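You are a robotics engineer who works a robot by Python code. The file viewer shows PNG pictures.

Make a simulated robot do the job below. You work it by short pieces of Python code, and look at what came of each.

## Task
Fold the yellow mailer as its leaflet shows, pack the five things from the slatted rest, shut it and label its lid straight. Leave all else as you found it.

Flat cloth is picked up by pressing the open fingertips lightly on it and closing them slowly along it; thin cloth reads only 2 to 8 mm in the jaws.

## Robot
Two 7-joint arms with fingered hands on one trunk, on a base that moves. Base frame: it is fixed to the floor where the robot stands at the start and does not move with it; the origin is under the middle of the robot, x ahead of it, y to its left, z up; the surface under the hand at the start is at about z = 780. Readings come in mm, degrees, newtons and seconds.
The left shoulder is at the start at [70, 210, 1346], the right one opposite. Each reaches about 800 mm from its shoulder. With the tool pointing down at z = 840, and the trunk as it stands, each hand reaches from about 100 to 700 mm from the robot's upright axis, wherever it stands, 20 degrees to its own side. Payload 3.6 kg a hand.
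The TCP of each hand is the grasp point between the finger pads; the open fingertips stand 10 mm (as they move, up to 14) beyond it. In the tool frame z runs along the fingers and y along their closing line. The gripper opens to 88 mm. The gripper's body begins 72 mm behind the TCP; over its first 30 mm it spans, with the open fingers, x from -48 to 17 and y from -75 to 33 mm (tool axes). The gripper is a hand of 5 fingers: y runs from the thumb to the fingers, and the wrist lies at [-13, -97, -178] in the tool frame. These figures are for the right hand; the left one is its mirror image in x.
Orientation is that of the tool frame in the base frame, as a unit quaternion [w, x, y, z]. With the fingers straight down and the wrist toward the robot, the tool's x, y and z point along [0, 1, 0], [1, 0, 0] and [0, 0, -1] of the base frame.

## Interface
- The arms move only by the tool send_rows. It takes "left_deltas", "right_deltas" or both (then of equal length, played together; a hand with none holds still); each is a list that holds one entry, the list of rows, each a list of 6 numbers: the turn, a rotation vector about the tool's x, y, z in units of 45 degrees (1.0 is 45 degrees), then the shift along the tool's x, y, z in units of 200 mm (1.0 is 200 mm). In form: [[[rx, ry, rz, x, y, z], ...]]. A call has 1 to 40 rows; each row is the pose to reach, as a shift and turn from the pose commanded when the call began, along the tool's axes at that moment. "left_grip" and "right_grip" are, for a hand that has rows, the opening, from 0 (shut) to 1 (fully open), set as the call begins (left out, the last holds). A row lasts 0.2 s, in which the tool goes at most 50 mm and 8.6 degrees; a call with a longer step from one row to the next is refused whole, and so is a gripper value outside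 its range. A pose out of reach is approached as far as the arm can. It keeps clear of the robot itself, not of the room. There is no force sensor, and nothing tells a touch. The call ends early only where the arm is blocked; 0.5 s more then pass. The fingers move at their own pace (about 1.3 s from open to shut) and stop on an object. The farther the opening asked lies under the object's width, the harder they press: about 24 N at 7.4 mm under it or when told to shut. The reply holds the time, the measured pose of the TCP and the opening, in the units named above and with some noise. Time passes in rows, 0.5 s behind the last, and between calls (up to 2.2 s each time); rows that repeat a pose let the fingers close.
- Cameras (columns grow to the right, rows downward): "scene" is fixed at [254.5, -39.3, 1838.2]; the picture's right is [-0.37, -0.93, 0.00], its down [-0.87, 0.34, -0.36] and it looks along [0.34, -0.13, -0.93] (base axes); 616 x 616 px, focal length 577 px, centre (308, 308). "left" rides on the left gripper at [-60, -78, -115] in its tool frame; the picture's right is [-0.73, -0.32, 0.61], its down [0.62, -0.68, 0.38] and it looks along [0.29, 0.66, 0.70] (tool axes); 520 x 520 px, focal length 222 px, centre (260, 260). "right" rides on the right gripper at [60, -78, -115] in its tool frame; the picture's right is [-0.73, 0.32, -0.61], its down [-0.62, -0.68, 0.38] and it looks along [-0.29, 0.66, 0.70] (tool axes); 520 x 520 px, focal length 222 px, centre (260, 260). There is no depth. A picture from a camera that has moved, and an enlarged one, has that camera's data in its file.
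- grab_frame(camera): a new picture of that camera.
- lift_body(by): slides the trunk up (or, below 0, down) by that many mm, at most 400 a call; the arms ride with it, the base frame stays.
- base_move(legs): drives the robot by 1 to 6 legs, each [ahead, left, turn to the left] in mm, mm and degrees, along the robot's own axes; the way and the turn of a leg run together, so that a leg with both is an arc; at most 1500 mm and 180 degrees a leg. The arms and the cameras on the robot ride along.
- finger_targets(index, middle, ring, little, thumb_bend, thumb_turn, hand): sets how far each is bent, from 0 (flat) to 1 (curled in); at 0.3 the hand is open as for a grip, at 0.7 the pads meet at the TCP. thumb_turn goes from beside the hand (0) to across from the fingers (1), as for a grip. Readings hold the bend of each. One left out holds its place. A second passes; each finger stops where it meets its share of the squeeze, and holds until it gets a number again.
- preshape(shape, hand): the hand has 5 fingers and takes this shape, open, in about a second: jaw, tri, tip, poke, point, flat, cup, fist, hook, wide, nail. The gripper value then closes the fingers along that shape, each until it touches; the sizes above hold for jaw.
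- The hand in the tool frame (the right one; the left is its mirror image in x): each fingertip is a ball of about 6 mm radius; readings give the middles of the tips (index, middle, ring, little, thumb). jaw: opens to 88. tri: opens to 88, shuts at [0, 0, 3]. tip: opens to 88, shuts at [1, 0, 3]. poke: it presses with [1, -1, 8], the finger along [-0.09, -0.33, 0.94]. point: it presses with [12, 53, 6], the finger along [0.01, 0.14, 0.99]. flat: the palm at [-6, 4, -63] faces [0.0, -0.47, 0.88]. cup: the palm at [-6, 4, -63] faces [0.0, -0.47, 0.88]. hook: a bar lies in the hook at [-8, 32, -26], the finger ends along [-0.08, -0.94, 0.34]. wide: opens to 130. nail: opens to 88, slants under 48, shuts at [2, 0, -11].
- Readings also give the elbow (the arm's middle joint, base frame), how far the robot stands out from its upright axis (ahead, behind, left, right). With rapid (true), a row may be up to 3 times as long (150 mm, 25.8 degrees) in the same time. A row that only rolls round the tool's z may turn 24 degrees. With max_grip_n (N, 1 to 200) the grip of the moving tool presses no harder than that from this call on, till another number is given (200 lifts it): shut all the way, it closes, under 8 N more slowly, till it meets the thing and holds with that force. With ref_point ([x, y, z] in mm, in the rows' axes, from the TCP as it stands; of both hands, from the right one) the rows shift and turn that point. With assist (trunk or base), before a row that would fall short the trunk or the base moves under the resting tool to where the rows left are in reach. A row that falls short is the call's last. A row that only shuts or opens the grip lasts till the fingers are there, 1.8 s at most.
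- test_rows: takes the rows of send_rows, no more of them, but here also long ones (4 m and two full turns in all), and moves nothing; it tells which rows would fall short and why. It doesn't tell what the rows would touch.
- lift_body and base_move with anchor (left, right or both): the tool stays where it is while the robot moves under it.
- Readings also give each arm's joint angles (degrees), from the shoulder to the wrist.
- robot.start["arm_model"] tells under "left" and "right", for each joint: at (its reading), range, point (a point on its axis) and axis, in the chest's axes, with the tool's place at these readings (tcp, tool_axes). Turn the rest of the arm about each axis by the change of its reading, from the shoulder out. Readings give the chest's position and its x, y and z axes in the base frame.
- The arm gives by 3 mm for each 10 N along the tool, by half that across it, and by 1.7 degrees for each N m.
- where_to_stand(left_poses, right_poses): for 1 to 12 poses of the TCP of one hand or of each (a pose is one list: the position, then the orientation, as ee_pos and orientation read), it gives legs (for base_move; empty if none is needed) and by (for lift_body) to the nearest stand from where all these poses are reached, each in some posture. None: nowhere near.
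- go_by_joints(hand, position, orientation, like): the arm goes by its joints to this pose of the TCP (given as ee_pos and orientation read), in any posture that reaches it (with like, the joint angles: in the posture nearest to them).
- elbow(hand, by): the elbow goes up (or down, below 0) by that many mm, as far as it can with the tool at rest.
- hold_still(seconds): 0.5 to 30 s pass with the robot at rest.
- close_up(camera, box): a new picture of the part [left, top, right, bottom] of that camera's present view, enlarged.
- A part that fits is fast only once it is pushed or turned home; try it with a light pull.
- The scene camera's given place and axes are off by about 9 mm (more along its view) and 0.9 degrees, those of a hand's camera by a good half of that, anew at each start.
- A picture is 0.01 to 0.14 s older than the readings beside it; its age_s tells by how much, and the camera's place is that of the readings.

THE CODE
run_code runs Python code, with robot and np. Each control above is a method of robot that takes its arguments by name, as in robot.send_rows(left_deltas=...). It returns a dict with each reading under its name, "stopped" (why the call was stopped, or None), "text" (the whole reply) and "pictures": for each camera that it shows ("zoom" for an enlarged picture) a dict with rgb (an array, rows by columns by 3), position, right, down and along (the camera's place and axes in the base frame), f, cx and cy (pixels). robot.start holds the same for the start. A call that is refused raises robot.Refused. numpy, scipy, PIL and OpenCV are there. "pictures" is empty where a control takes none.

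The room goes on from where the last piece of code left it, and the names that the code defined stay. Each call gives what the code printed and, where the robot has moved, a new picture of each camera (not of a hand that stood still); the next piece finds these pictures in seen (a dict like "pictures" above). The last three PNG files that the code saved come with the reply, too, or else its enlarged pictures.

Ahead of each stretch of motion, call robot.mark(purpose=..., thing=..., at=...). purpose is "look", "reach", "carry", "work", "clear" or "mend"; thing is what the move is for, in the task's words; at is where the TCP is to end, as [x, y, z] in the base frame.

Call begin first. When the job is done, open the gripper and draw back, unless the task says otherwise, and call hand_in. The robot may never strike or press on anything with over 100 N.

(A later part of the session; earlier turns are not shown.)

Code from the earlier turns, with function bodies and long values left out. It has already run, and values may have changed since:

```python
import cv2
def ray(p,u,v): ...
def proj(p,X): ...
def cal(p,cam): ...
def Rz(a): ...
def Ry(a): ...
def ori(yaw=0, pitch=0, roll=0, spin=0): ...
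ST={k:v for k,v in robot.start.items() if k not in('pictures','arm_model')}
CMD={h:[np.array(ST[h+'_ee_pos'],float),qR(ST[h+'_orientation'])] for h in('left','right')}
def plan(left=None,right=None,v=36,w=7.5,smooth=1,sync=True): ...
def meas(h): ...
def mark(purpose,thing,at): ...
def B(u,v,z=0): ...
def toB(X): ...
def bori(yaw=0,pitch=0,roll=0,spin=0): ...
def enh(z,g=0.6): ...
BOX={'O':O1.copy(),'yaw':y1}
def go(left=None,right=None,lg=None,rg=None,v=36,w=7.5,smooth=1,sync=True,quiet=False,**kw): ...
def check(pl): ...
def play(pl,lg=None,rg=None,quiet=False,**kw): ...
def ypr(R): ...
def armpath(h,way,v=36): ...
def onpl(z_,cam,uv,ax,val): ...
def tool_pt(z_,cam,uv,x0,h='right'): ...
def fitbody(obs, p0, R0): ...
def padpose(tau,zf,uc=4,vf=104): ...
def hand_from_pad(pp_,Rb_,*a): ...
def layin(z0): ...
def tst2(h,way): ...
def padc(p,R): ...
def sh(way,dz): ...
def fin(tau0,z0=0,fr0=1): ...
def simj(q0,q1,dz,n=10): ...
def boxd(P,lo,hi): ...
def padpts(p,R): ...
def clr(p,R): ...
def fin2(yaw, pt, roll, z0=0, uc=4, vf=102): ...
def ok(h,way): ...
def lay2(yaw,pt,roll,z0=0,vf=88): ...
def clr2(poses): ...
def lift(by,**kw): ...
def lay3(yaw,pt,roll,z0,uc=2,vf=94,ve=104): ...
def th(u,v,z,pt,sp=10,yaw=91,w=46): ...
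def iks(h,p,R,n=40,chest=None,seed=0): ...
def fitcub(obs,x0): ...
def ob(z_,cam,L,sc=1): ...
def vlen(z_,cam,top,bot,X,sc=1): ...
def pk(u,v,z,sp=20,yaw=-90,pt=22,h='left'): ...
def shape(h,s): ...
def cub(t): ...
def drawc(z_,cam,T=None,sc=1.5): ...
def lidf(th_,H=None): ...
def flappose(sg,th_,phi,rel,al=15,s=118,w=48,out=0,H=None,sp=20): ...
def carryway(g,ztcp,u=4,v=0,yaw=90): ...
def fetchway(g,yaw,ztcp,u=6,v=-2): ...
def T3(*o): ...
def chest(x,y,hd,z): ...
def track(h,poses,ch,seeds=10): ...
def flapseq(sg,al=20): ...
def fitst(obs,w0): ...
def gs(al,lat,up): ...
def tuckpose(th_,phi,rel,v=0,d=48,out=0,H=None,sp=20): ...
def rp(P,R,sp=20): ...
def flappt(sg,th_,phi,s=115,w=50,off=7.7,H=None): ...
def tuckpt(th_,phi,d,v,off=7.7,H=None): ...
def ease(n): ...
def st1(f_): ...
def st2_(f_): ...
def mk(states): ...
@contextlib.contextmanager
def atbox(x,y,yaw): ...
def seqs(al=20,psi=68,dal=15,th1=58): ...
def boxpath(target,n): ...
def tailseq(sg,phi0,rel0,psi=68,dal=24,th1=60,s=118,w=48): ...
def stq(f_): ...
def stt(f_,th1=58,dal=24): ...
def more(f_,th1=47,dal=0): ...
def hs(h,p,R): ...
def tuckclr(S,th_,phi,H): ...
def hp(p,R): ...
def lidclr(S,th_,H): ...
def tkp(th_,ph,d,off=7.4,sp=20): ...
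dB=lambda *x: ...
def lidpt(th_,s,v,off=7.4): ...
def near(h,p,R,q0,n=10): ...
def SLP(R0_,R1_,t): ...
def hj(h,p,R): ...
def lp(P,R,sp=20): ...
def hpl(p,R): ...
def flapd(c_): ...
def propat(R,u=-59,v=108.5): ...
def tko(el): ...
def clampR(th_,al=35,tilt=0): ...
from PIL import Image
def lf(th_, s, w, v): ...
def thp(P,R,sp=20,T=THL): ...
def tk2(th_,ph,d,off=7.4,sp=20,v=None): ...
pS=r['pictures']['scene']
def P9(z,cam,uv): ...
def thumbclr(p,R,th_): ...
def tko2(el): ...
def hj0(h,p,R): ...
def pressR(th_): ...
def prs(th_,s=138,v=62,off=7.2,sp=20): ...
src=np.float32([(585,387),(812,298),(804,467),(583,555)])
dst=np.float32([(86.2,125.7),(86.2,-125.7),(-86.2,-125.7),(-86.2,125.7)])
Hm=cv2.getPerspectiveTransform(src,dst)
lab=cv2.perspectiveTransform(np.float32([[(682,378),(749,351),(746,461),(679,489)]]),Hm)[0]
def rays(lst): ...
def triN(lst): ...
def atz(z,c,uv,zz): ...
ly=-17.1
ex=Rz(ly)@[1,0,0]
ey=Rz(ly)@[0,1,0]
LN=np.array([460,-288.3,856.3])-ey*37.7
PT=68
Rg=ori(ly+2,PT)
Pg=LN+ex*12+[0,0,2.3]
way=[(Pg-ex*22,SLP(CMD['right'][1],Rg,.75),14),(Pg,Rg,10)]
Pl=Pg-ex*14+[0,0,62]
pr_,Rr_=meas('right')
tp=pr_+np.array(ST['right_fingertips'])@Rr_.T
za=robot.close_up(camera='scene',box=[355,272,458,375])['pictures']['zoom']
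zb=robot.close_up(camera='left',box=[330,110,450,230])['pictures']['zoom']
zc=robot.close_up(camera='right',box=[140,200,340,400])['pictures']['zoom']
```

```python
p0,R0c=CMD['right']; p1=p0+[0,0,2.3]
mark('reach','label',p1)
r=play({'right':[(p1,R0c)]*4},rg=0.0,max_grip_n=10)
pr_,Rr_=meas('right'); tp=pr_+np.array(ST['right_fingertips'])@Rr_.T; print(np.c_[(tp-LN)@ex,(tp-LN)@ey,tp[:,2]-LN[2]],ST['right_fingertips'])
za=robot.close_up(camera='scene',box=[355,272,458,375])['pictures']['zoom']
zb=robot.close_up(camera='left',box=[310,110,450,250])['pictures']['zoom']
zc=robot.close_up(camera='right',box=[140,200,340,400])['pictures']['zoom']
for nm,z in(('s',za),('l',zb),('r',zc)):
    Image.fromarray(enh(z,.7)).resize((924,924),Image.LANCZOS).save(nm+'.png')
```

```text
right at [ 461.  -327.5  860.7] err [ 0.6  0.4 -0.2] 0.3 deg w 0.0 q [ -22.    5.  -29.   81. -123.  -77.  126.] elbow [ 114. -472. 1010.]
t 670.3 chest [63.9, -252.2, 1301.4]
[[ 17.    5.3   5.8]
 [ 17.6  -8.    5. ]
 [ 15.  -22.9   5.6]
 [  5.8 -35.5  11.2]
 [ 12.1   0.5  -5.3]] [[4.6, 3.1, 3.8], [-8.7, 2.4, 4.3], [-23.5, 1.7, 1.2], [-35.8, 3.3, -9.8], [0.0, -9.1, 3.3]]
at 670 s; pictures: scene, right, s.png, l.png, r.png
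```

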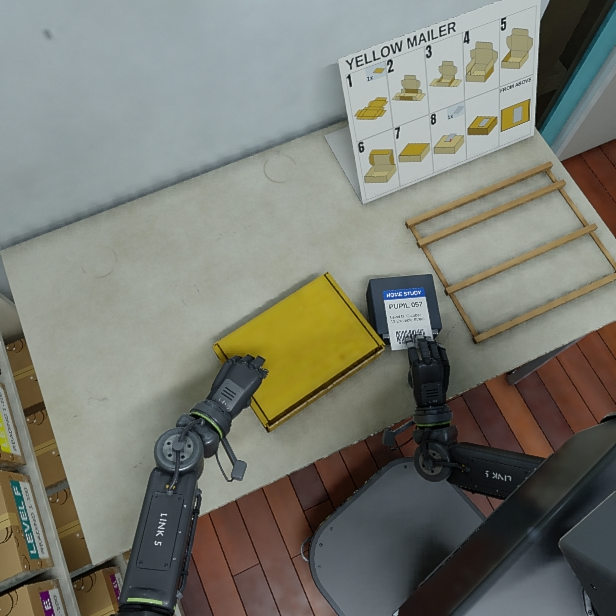

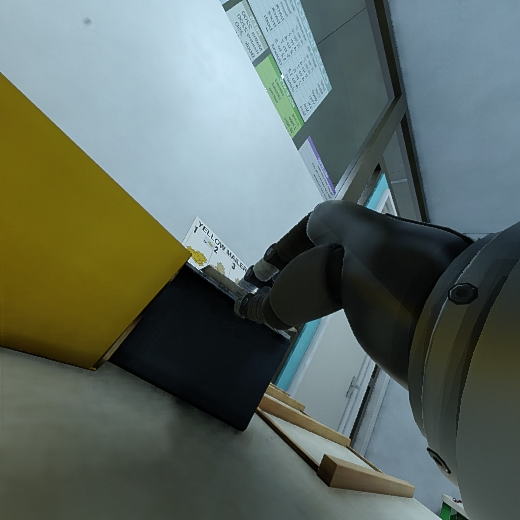

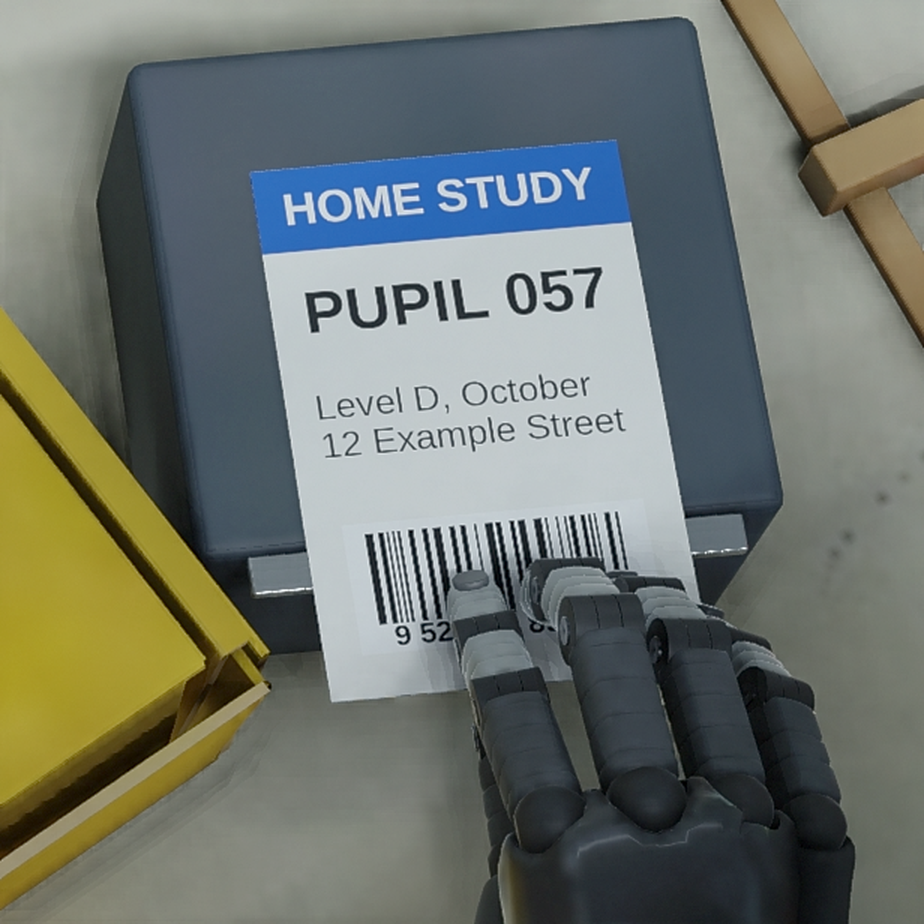

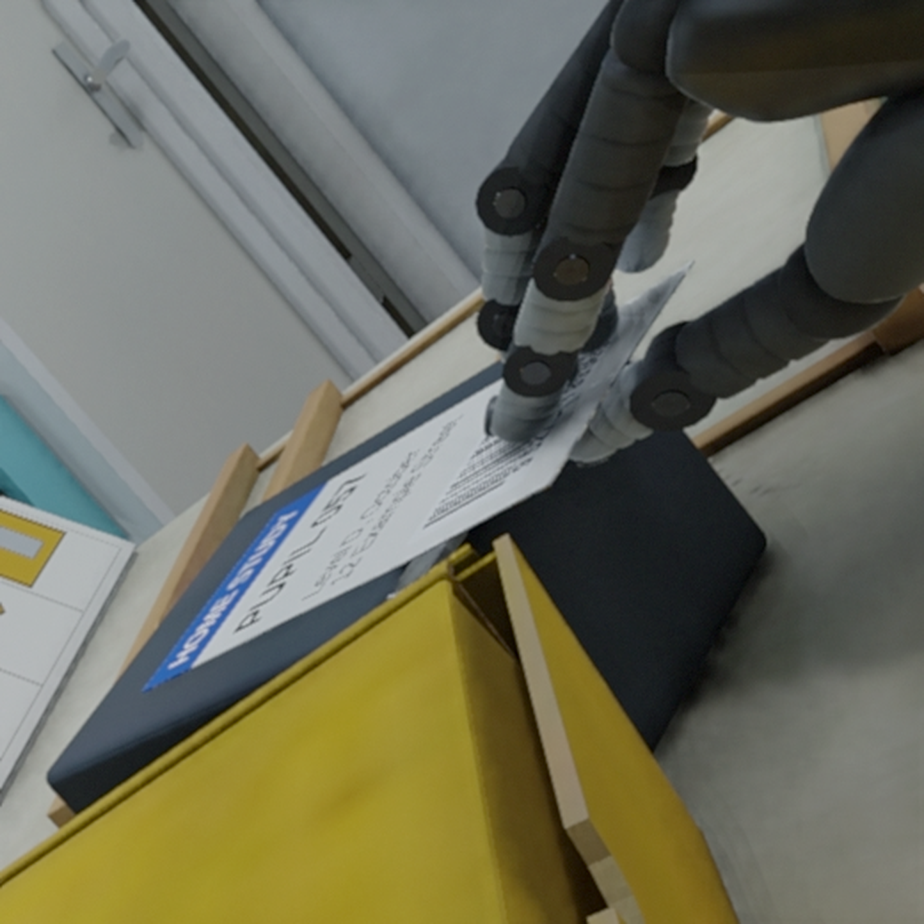

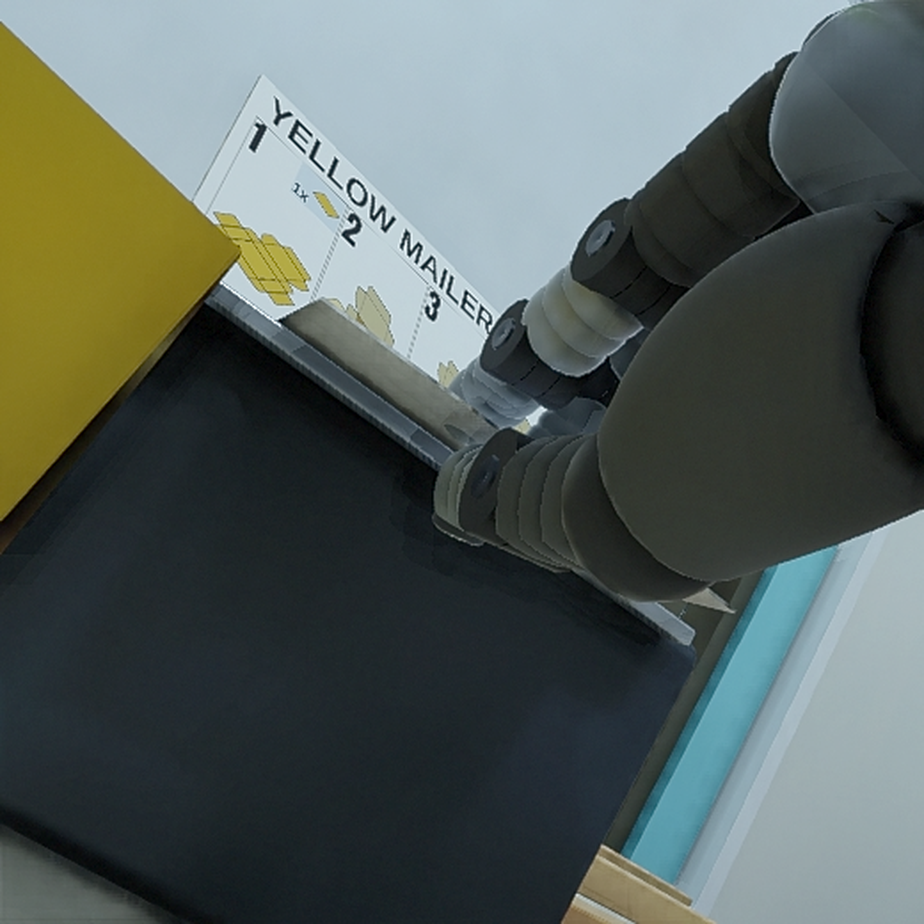

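```python
p0,R0c=CMD['right']
way=[(p0-ex*6+[0,0,34],R0c,8)]
mark('carry','label',way[-1][0])
r=go(right=way)
pr_,Rr_=meas('right'); tp=pr_+np.array(ST['right_fingertips'])@Rr_.T; print(np.c_[(tp-LN)@ex,(tp-LN)@ey,tp[:,2]-LN[2]],ST['right_fingertips'])
za=robot.close_up(camera='scene',box=[355,272,458,375])['pictures']['zoom']
zb=robot.close_up(camera='left',box=[300,100,450,250])['pictures']['zoom']
zc=robot.close_up(camera='right',box=[140,200,340,400])['pictures']['zoom']
for nm,z in(('s',za),('l',zb),('r',zc)):
    Image.fromarray(enh(z,.7)).resize((924,924),Image.LANCZOS).save(nm+'.png')
```

```text
right at [ 456.2 -325.4  894.5] err [ 1.6  0.7 -0.4] 0.3 deg w 0.0 q [ -26.    6.  -29.   92. -122.  -74.  120.] elbow [  93. -486. 1014.]
t 672.0 chest [63.9, -252.2, 1301.4]
[[ 10.7   5.5  37.7]
 [ 11.5  -7.8  39.2]
 [  5.6 -22.8  35.6]
 [ -1.  -35.1  42.4]
 [  6.7   0.9  31.5]] [[4.3, 0.9, 3.5], [-9.1, 2.4, 3.3], [-23.8, -3.4, -1.3], [-35.9, 0.3, -10.3], [-0.2, -6.4, 2.0]]
at 672 s; pictures: scene, right, s.png, l.png, r.png
```

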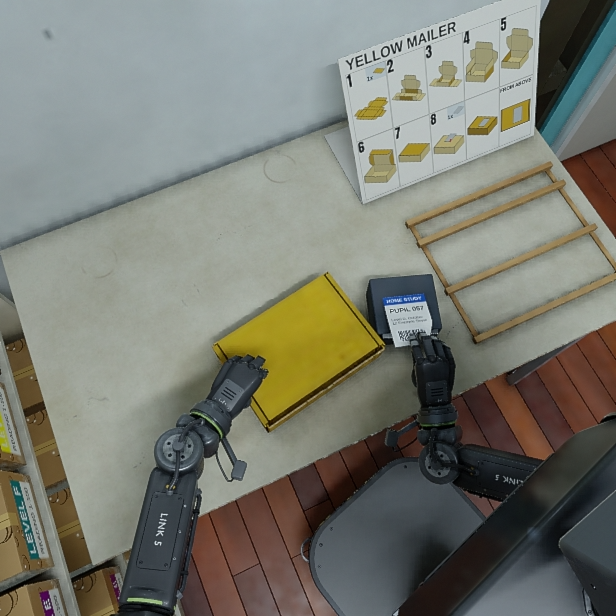

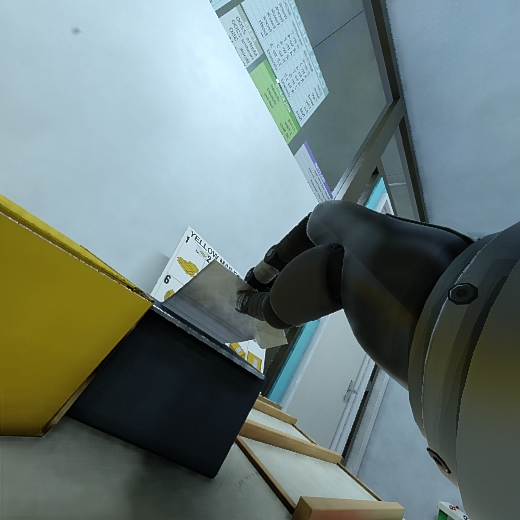

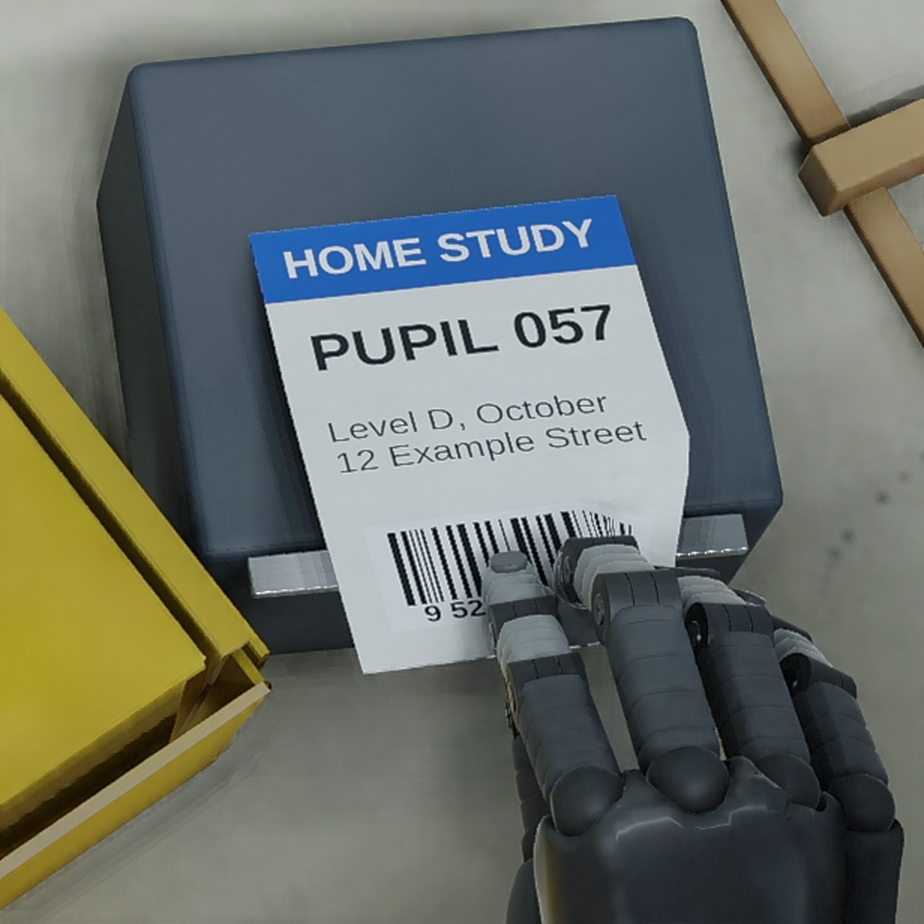

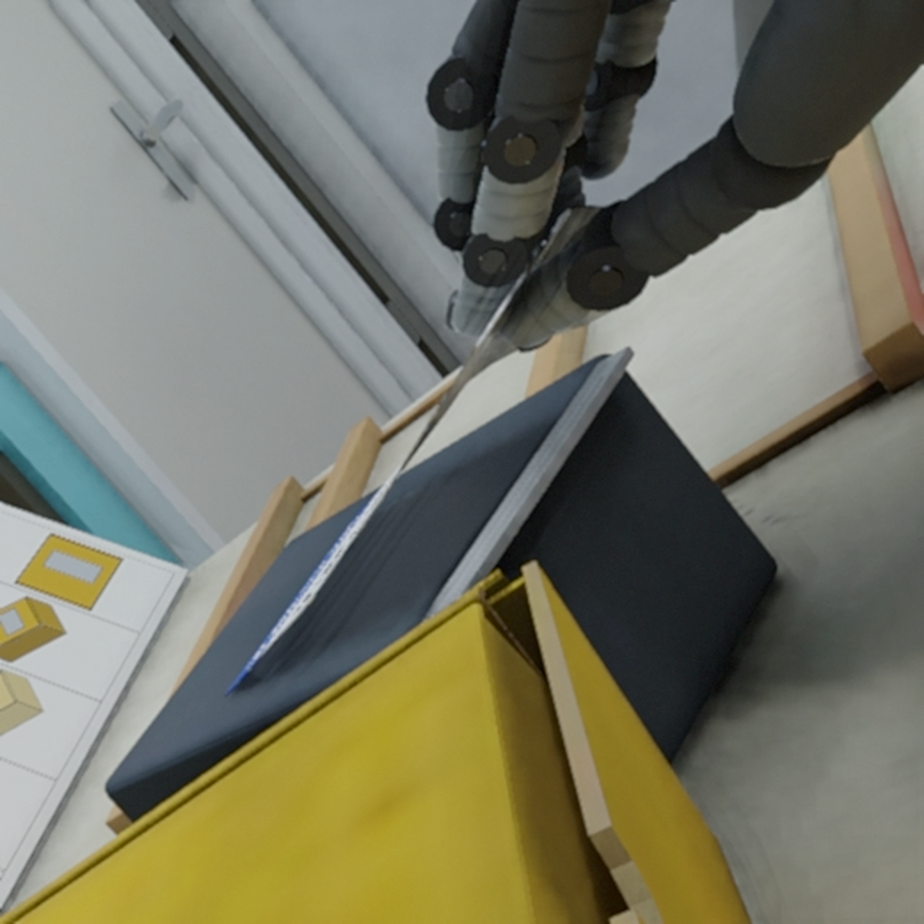

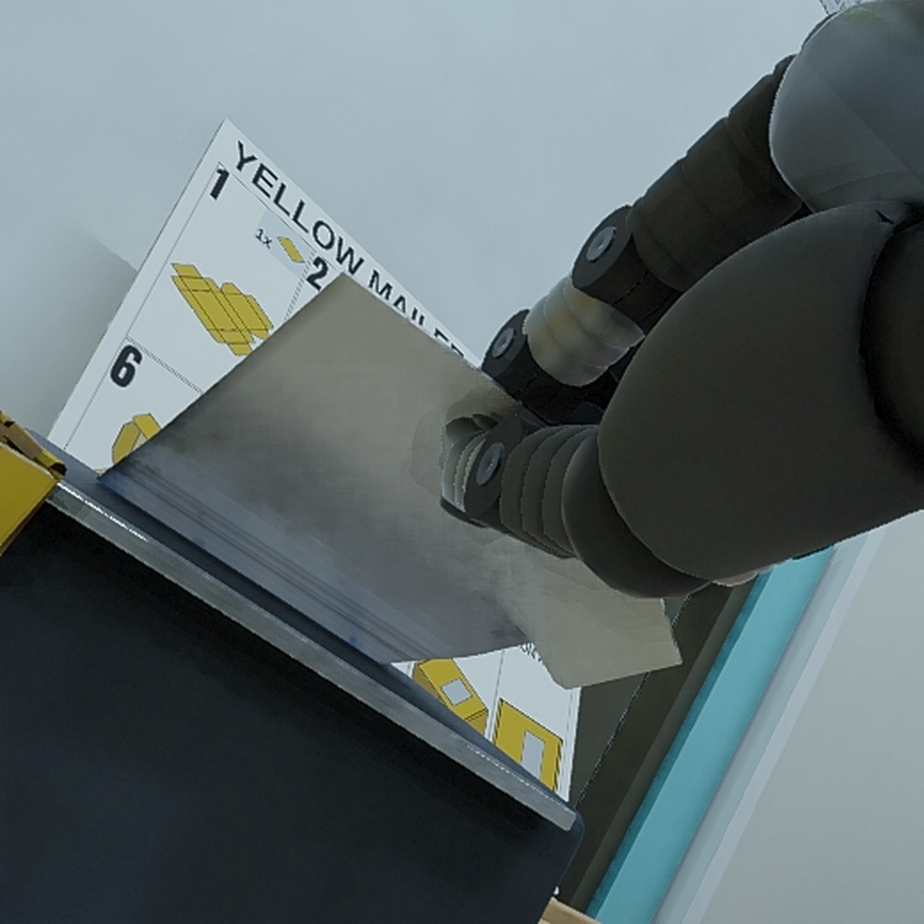

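```python
p0,R0c=CMD['right']
Rh=bori(2,70); Ph=B(-39,-20,136)
way=[(p0+[-4,6,32],SLP(R0c,Rh,.05),14),((p0+Ph)/2+[0,0,26],SLP(R0c,Rh,.55),28),(Ph,Rh,22)]
print(ok('right',way+[(B(-39,-20,108),bori(2,70)),(B(-42,-20,98),bori(2,60))]))
mark('carry','label',Ph)
r=go(right=way)
za=robot.close_up(camera='scene',box=[205,260,395,450])['pictures']['zoom']
zb=robot.grab_frame(camera='left')['pictures']['left']
zc=robot.close_up(camera='right',box=[60,180,340,460])['pictures']['zoom']
for nm,z in(('s',za),('l',zb),('r',zc)):
    Image.fromarray(enh(z,.7)).resize((924,924),Image.LANCZOS).save(nm+'.png')
print(ST['right_fingertips'])
```

```text
OK
right at [ 497.9 -165.1  916.3] err [ 1.1  0.8 -2.1] 0.2 deg w 0.0 q [  -8.   11.  -46.   87. -120.  -59.  121.] elbow [ 185. -473.  997.]
t 674.6 chest [66.1, -252.8, 1300.7]
[[4.3, 0.9, 3.5], [-9.1, 2.4, 3.3], [-23.8, -3.4, -1.3], [-35.9, 0.3, -10.3], [-0.2, -6.4, 2.0]]
at 675 s; pictures: scene, right, s.png, l.png, r.png
```

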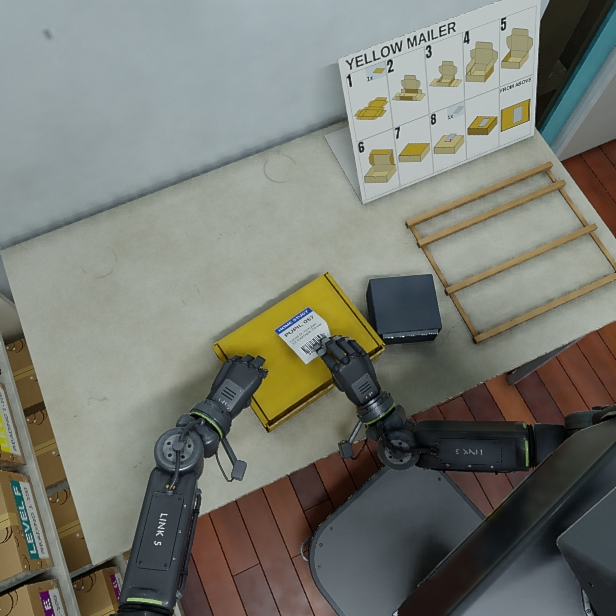

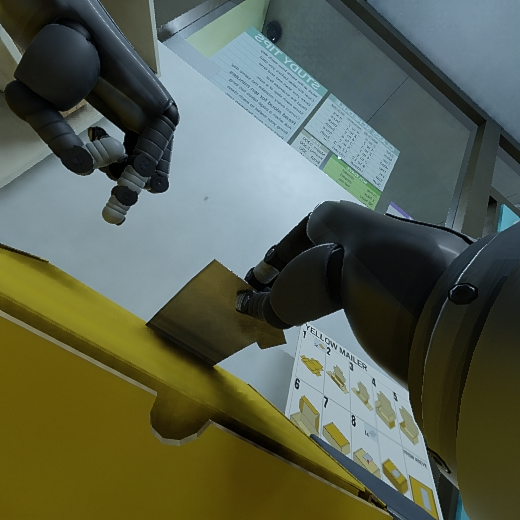

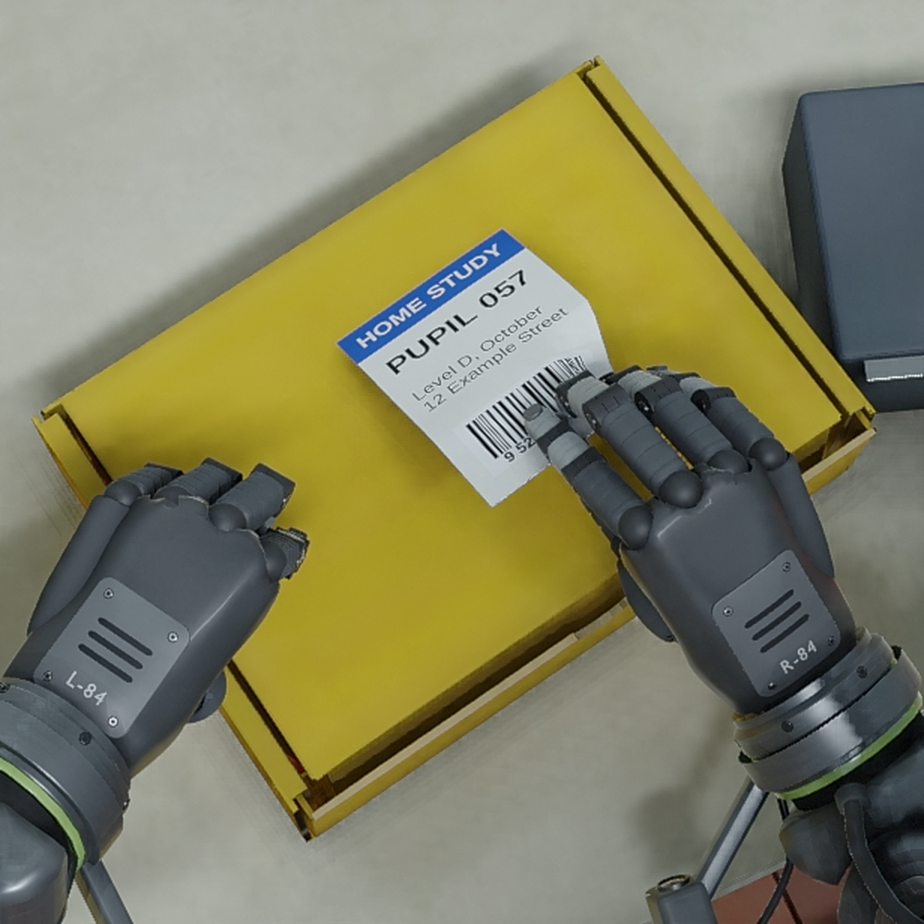

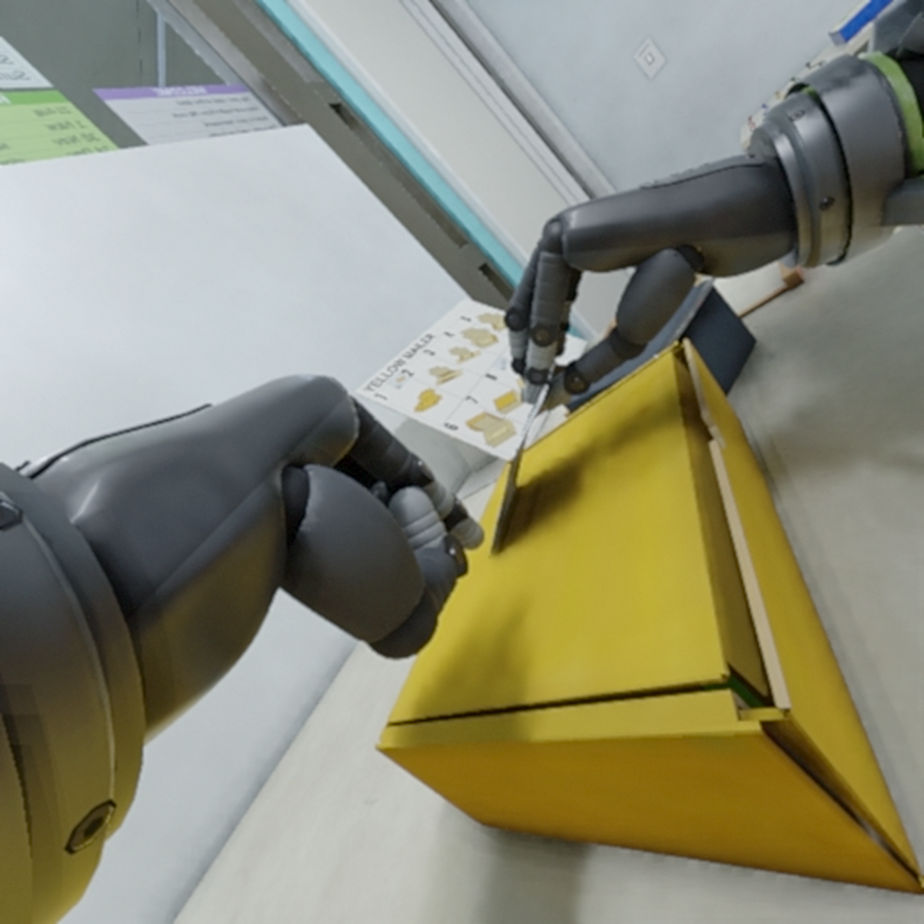

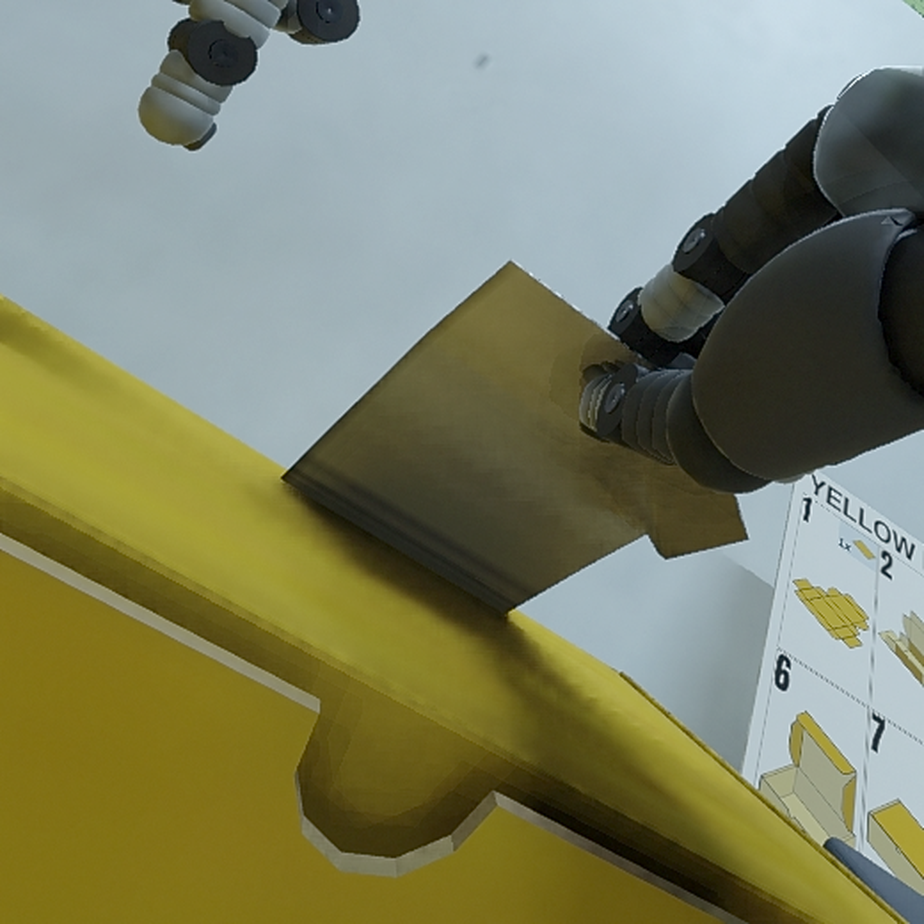

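```python
cn=[atz(za,'scene',uv,858.6) for uv in[(60,406),(579,69),(838,421),(315,780)]]
print('lid corners',toB(np.array(cn)))
def hd(a_,b_): return np.degrees(np.arctan2(*(b_-a_)[1::-1]))
print(hd(cn[1],cn[0])-90,hd(cn[2],cn[3])-90,hd(cn[3],cn[0]),hd(cn[2],cn[1]))
oc=[atz(za,'scene',uv,860) for uv in[(33,419),(601,57),(873,414),(297,816)]]
print('outer',toB(np.array(oc)),hd(oc[1],oc[0])-90,hd(oc[2],oc[3])-90,hd(oc[3],oc[0]),hd(oc[2],oc[1]))
for nm,l in(('BL',[(za,'scene',(337,344)),(zc,'right',(282,479))]),('BL3',[(za,'scene',(337,344)),(zb,'left',(493,554))]),('BR',[(za,'scene',(502,229)),(zc,'right',(508,613))]),('FL',[(za,'scene',(491,506)),(zc,'right',(510,261))])):
    X,e=triN(l); print(nm,toB(X),e); globals()['X'+nm]=X
print('far edge yaw',hd(XBR,XBL)-90,'len',np.linalg.norm(XBR-XBL),'left edge yaw',hd(XFL,XBL),np.linalg.norm(XFL-XBL))
zd=robot.close_up(camera='left',box=[240,200,360,320])['pictures']['zoom']
Image.fromarray(enh(zd,.7)).resize((924,924),Image.LANCZOS).save('l.png')
```

```text
lid corners [[  84.9  113.7   76.2]
 [  85.8 -118.    76.2]
 [ -81.1 -114.1   76.2]
 [ -80.5  112.6   76.2]]
12.710379973219162 12.320138456020857 12.84800607884312 11.115874445237159
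outer [[  85.8  124.4   77.6]
 [  84.6 -127.3   77.6]
 [ -86.5 -125.7   77.6]
 [ -87.5  124.6   77.6]] 12.204813712078717 12.694163112683754 12.401027845407269 11.903963060786273
BL [46.2 18.6 79. ] [0.1, 0.1]
BL3 [44.2 16.8 78.8] [2.7, 2.7]
BR [ 48.3 -56.3  79.5] [0.1, 0.1]
FL [-48.7  16.4 136.9] [0.2, 0.2]
far edge yaw 14.093006345499347 len 74.92749755654678 left edge yaw 13.763113360989884 111.22819135628754
at 675 s; pictures: l.png
```

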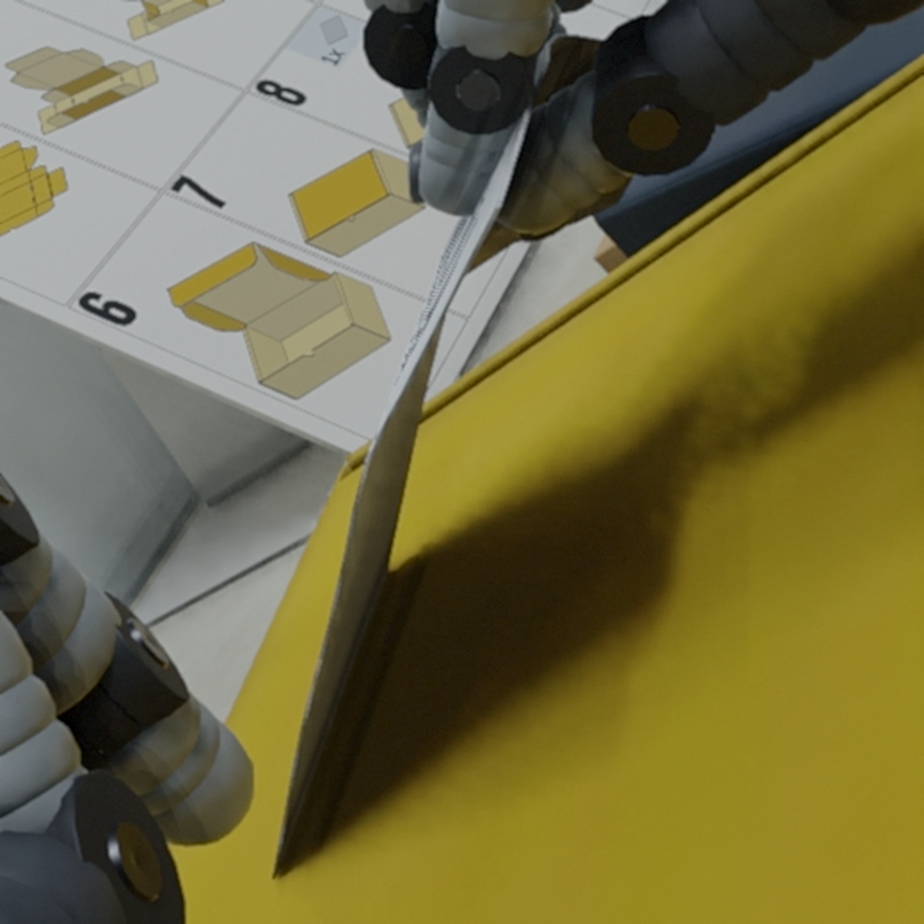

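```python
p0,R0c=CMD['right']; M=(XBL+XBR)/2; tgt=B(56.3,-20.4,0); tgt[2]=M[2]
Rr=Rz(-1.6); p1=tgt+Rr@(p0-M); R1=Rr@R0c
print(toB(p0),toB(p1))
pl={'right':[(p0+(p1-p0)*.25+[0,0,3],SLP(R0c,R1,.3)),(p0+(p1-p0)*.75+[0,0,3],SLP(R0c,R1,.8)),(p1+[0,0,.5],R1)]}
mark('carry','label',p1)
r=play(pl)
za=robot.close_up(camera='scene',box=[255,285,355,385])['pictures']['zoom']
zd=robot.close_up(camera='left',box=[230,200,350,320])['pictures']['zoom']
zc=robot.close_up(camera='right',box=[120,230,300,410])['pictures']['zoom']
for nm,z in(('s',za),('l',zd),('r',zc)):
    Image.fromarray(enh(z,.7)).resize((924,924),Image.LANCZOS).save(nm+'.png')
```

```text
[-39. -20. 136.] [-30.  -19.1 136. ]
right at [ 505.4 -164.2  917.1] err [-0.  -1.1 -1.8] 0.3 deg w 0.0 q [  -7.    9.  -45.   86. -120.  -60.  121.] elbow [ 190. -468.  993.]
t 675.5 chest [66.2, -252.7, 1300.7]
at 676 s; pictures: scene, right, s.png, l.png, r.png
```

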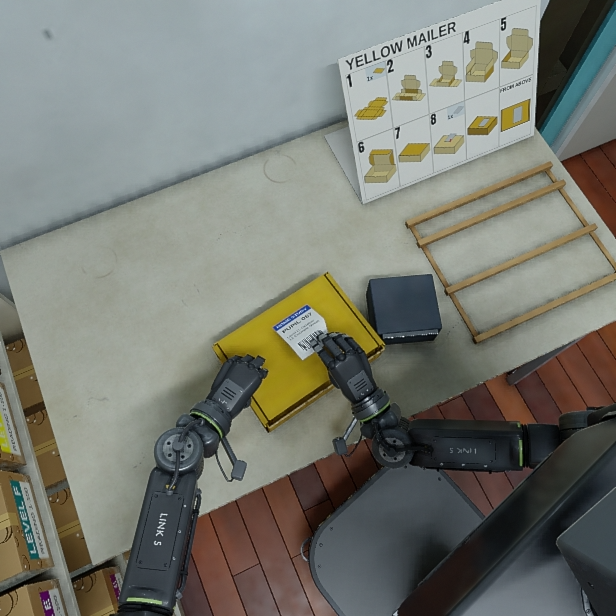

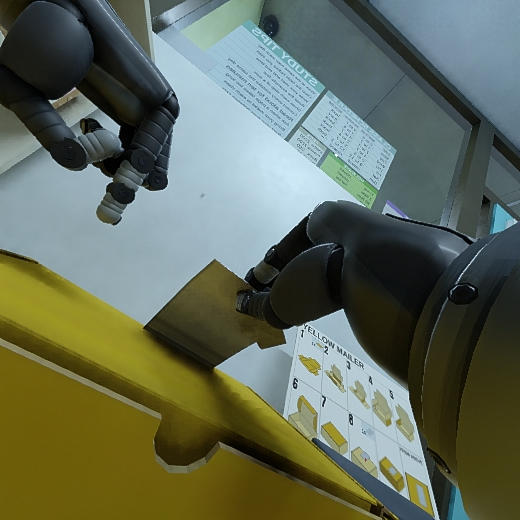

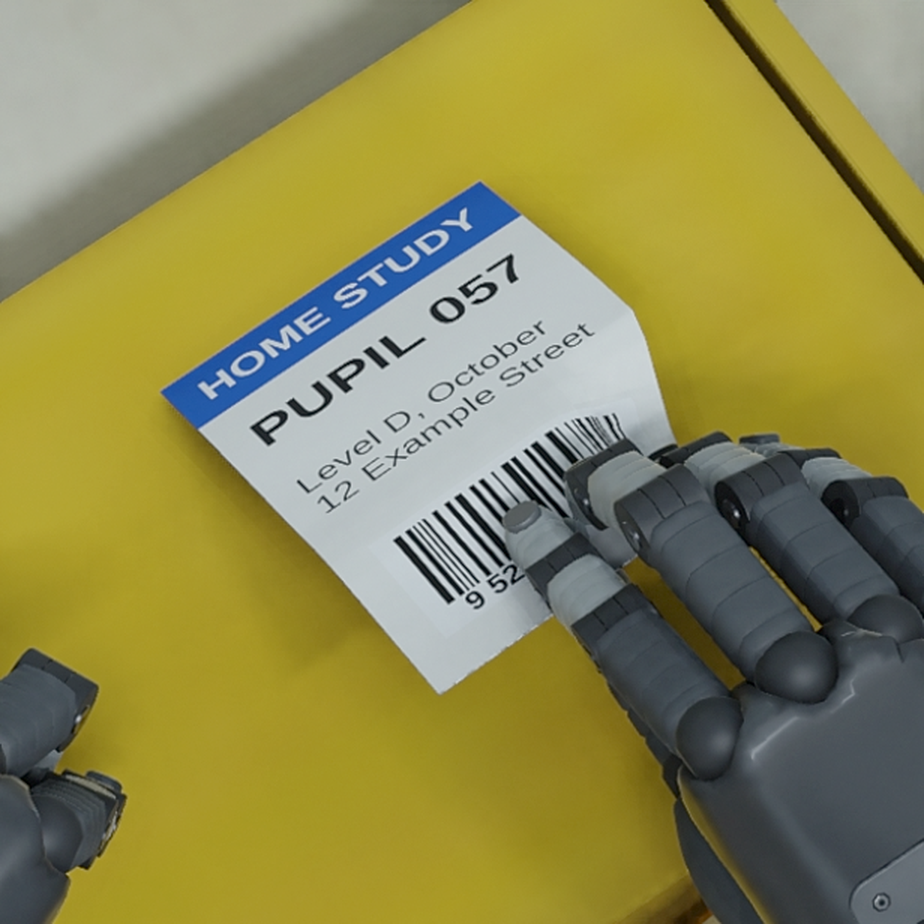

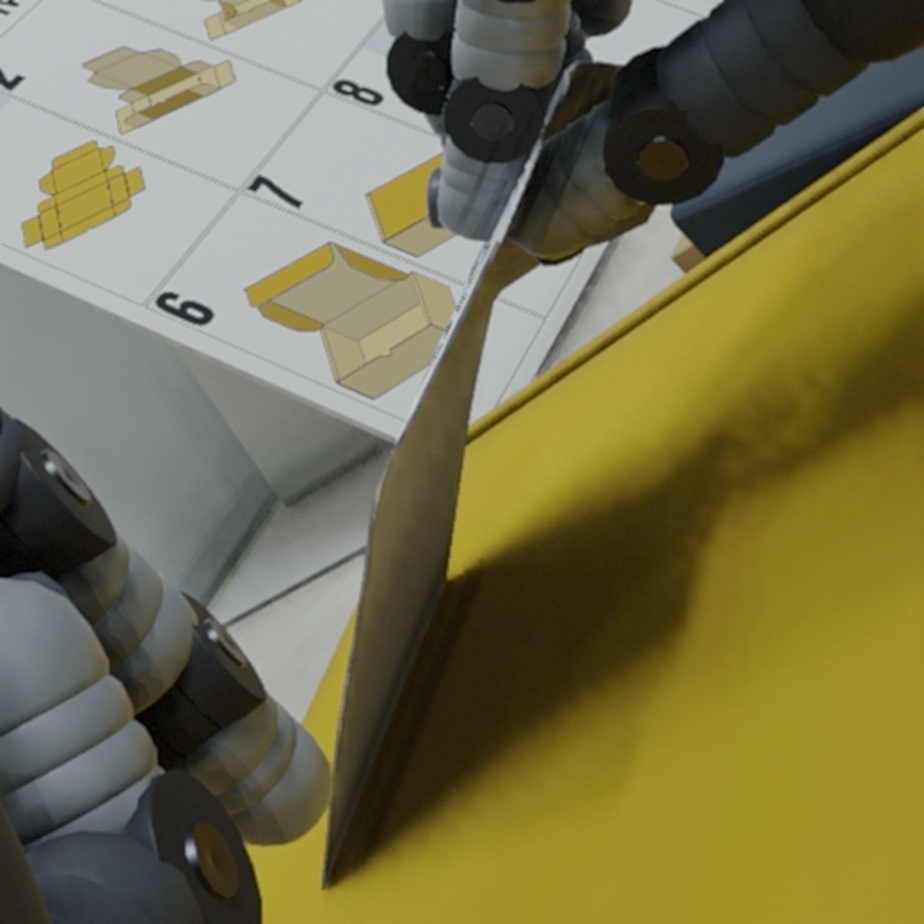

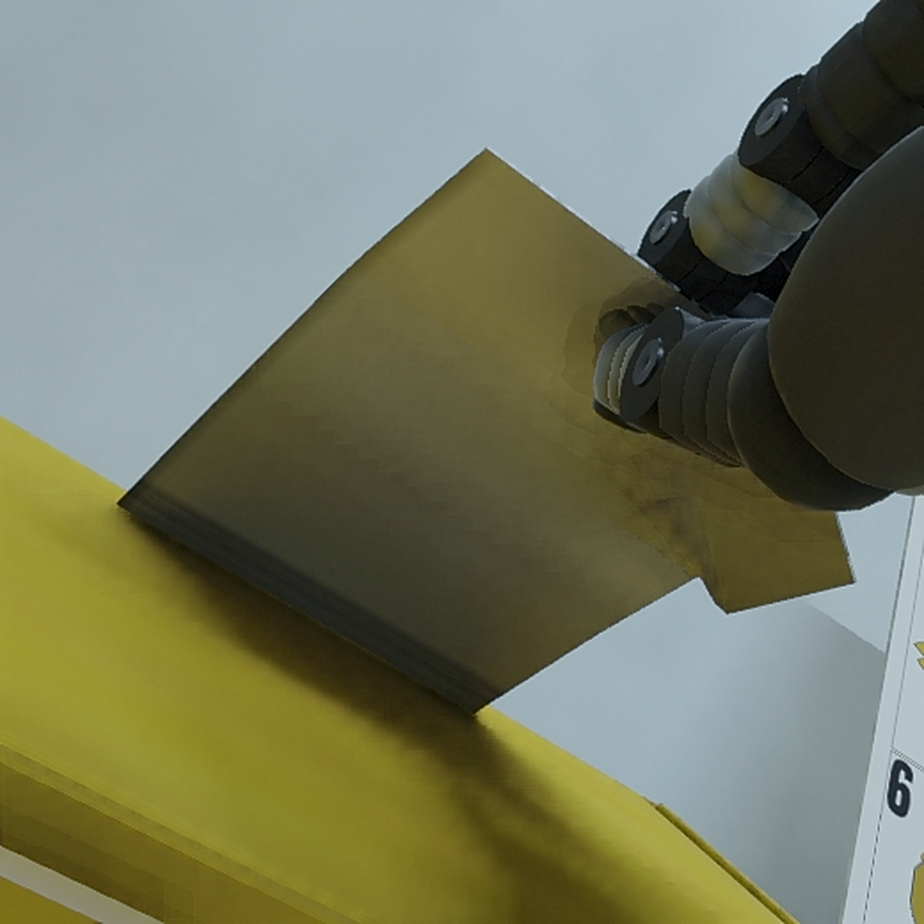

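```python
for nm,l in(('BL',[(za,'scene',(160,391)),(zc,'right',(117,504))]),('BL3',[(za,'scene',(160,391)),(zd,'left',(324,889))]),('BR',[(za,'scene',(481,181)),(zc,'right',(474,714))]),('FL',[(za,'scene',(440,694)),(zc,'right',(486,149))])):
    X,e=triN(l); print(nm,toB(X),e); globals()['X'+nm]=X
print('far edge yaw',hd(XBR,XBL)-90,'len',np.linalg.norm(XBR-XBL),'left edge yaw',hd(XFL,XBL),np.linalg.norm(XFL-XBL))
print('hinge edge',toB(np.array([atz(za,'scene',uv,858.6) for uv in[(0,301),(470,0)]])))
print('bent corner',toB(triN([(za,'scene',(634,310)),(zc,'right',(700,577))])[0]))
pr_,Rr_=meas('right'); print(toB(pr_),toB(pr_+np.array(ST['right_fingertips'])@Rr_.T))
Image.fromarray(pS['rgb'][:50,:50]).save('s.png')
```

```text
BL [53.9 18.1 78.1] [0.2, 0.2]
BL3 [52.8 16.8 77.9] [1.5, 1.5]
BR [ 54.2 -57.2  77.9] [0.4, 0.4]
FL [-40.5  17.6 138.6] [0.4, 0.4]
far edge yaw 12.701156301082762 len 75.28201619109407 left edge yaw 12.789825618583086 112.0948395118179
hinge edge [[ 87.5  32.8  76.2]
 [ 87.3 -78.1  76.2]]
bent corner [  4.6 -57.6 116.8]
[-30.2 -20.2 134.7] [[-26.7 -15.9 134.4]
 [-26.2 -29.3 135.8]
 [-32.4 -44.  131.9]
 [-39.4 -56.2 138.4]
 [-30.5 -20.4 128. ]]
at 676 s; pictures: s.png
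```

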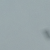

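```python
p0,R0c=CMD['right']; b0=toB(p0); pl0,RL=CMD['left']
F=np.array([54.,77.5]); off=np.array([1.0,-5.0])   # pinch point relative to commanded TCP
c0=b0[[0,2]]+off-F; rad=np.linalg.norm(c0); a0=np.arctan2(c0[1],-c0[0]); a1=np.arcsin(26/rad); print(rad,np.degrees([a0,a1]))
R1=Rz(BOX['yaw'])@Ry(4)@Rz(-BOX['yaw'])@R0c
print(ypr(R0c),ypr(R1))
N=7; st=[]
wl=plan(left=[lp((20,25,122),RL,24),lp((42,-19,98),RL,20)])['left']; print(len(wl))
wl=[(pl0,RL)]*(N-len(wl))+wl if len(wl)<N else wl[:N]
for i,t in enumerate(ease(N)):
    a_=a0+(a1-a0)*t; c_=F+rad*np.array([-np.cos(a_),np.sin(a_)])-off
    st.append({'right':(B(c_[0],b0[1],c_[1]),SLP(R0c,R1,t)),'left':wl[i]})
for s_ in st:
    S=hj0('right',*s_['right']); S2=hpl(*s_['left'])
    print(toB(s_['right'][0]),toB(s_['left'][0]),'hands',round(min(np.linalg.norm(a_-b_)-r1-r2 for a_,r1 in S for b_,r2 in S2)),'box',min((round(boxd(c_[None],(-93,-125,0),(86,125,77))-r_),i) for i,(c_,r_) in enumerate(S)))
pl=mk(st); check(pl)
mark('carry','label: lay it on the lid',st[-1]['right'][0])
r=play(pl)
za=robot.close_up(camera='scene',box=[255,285,355,385])['pictures']['zoom']
zd=robot.close_up(camera='left',box=[200,180,400,380])['pictures']['zoom']
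zc=robot.close_up(camera='right',box=[110,200,310,400])['pictures']['zoom']
for nm,z in(('s',za),('l',zd),('r',zc)):
    Image.fromarray(enh(z,.7)).resize((924,924),Image.LANCZOS).save(nm+'.png')
```

```text
98.98535626076713 [33.1 15.2]
[ 0.4 70.   0. ] [ 0.3 66.   0.1]
7
[-31.5 -19.1 134.1] [-11.3  72.2 126.7] hands 74 box (28, 3)
[-33.6 -19.1 130.4] [  1.8  54.2 125.7] hands 62 box (26, 3)
[-36.1 -19.1 125.6] [ 14.9  36.2 124.7] hands 54 box (24, 2)
[-38.5 -19.1 120.3] [ 25.4  19.6 120.5] hands 52 box (20, 2)
[-40.4 -19.1 115.3] [ 32.9   4.6 112.4] hands 47 box (15, 2)
[-41.7 -19.1 111.2] [ 40.4 -10.3 104.2] hands 47 box (12, 2)
[-42.5 -19.1 108.5] [ 44.1 -17.8 100.2] hands 49 box (9, 2)
right at [ 493.1 -164.8  890.8] err [-0.1  1.  -0.1] 0.2 deg w 0.0 q [  -8.    9.  -46.   84. -118.  -60.  121.] elbow [ 181. -465.  994.]
left at [ 577.5 -146.1  883.4] err [ 0.  -0.3  0.8] 0.2 deg w 0.0 q [ 40.  21. -70.  68. -47.  26.  84.] elbow [ 226.  113. 1082.]
t 678.2 chest [66.5, -253.2, 1300.7]
at 678 s; pictures: scene, right, left, s.png, l.png, r.png
```

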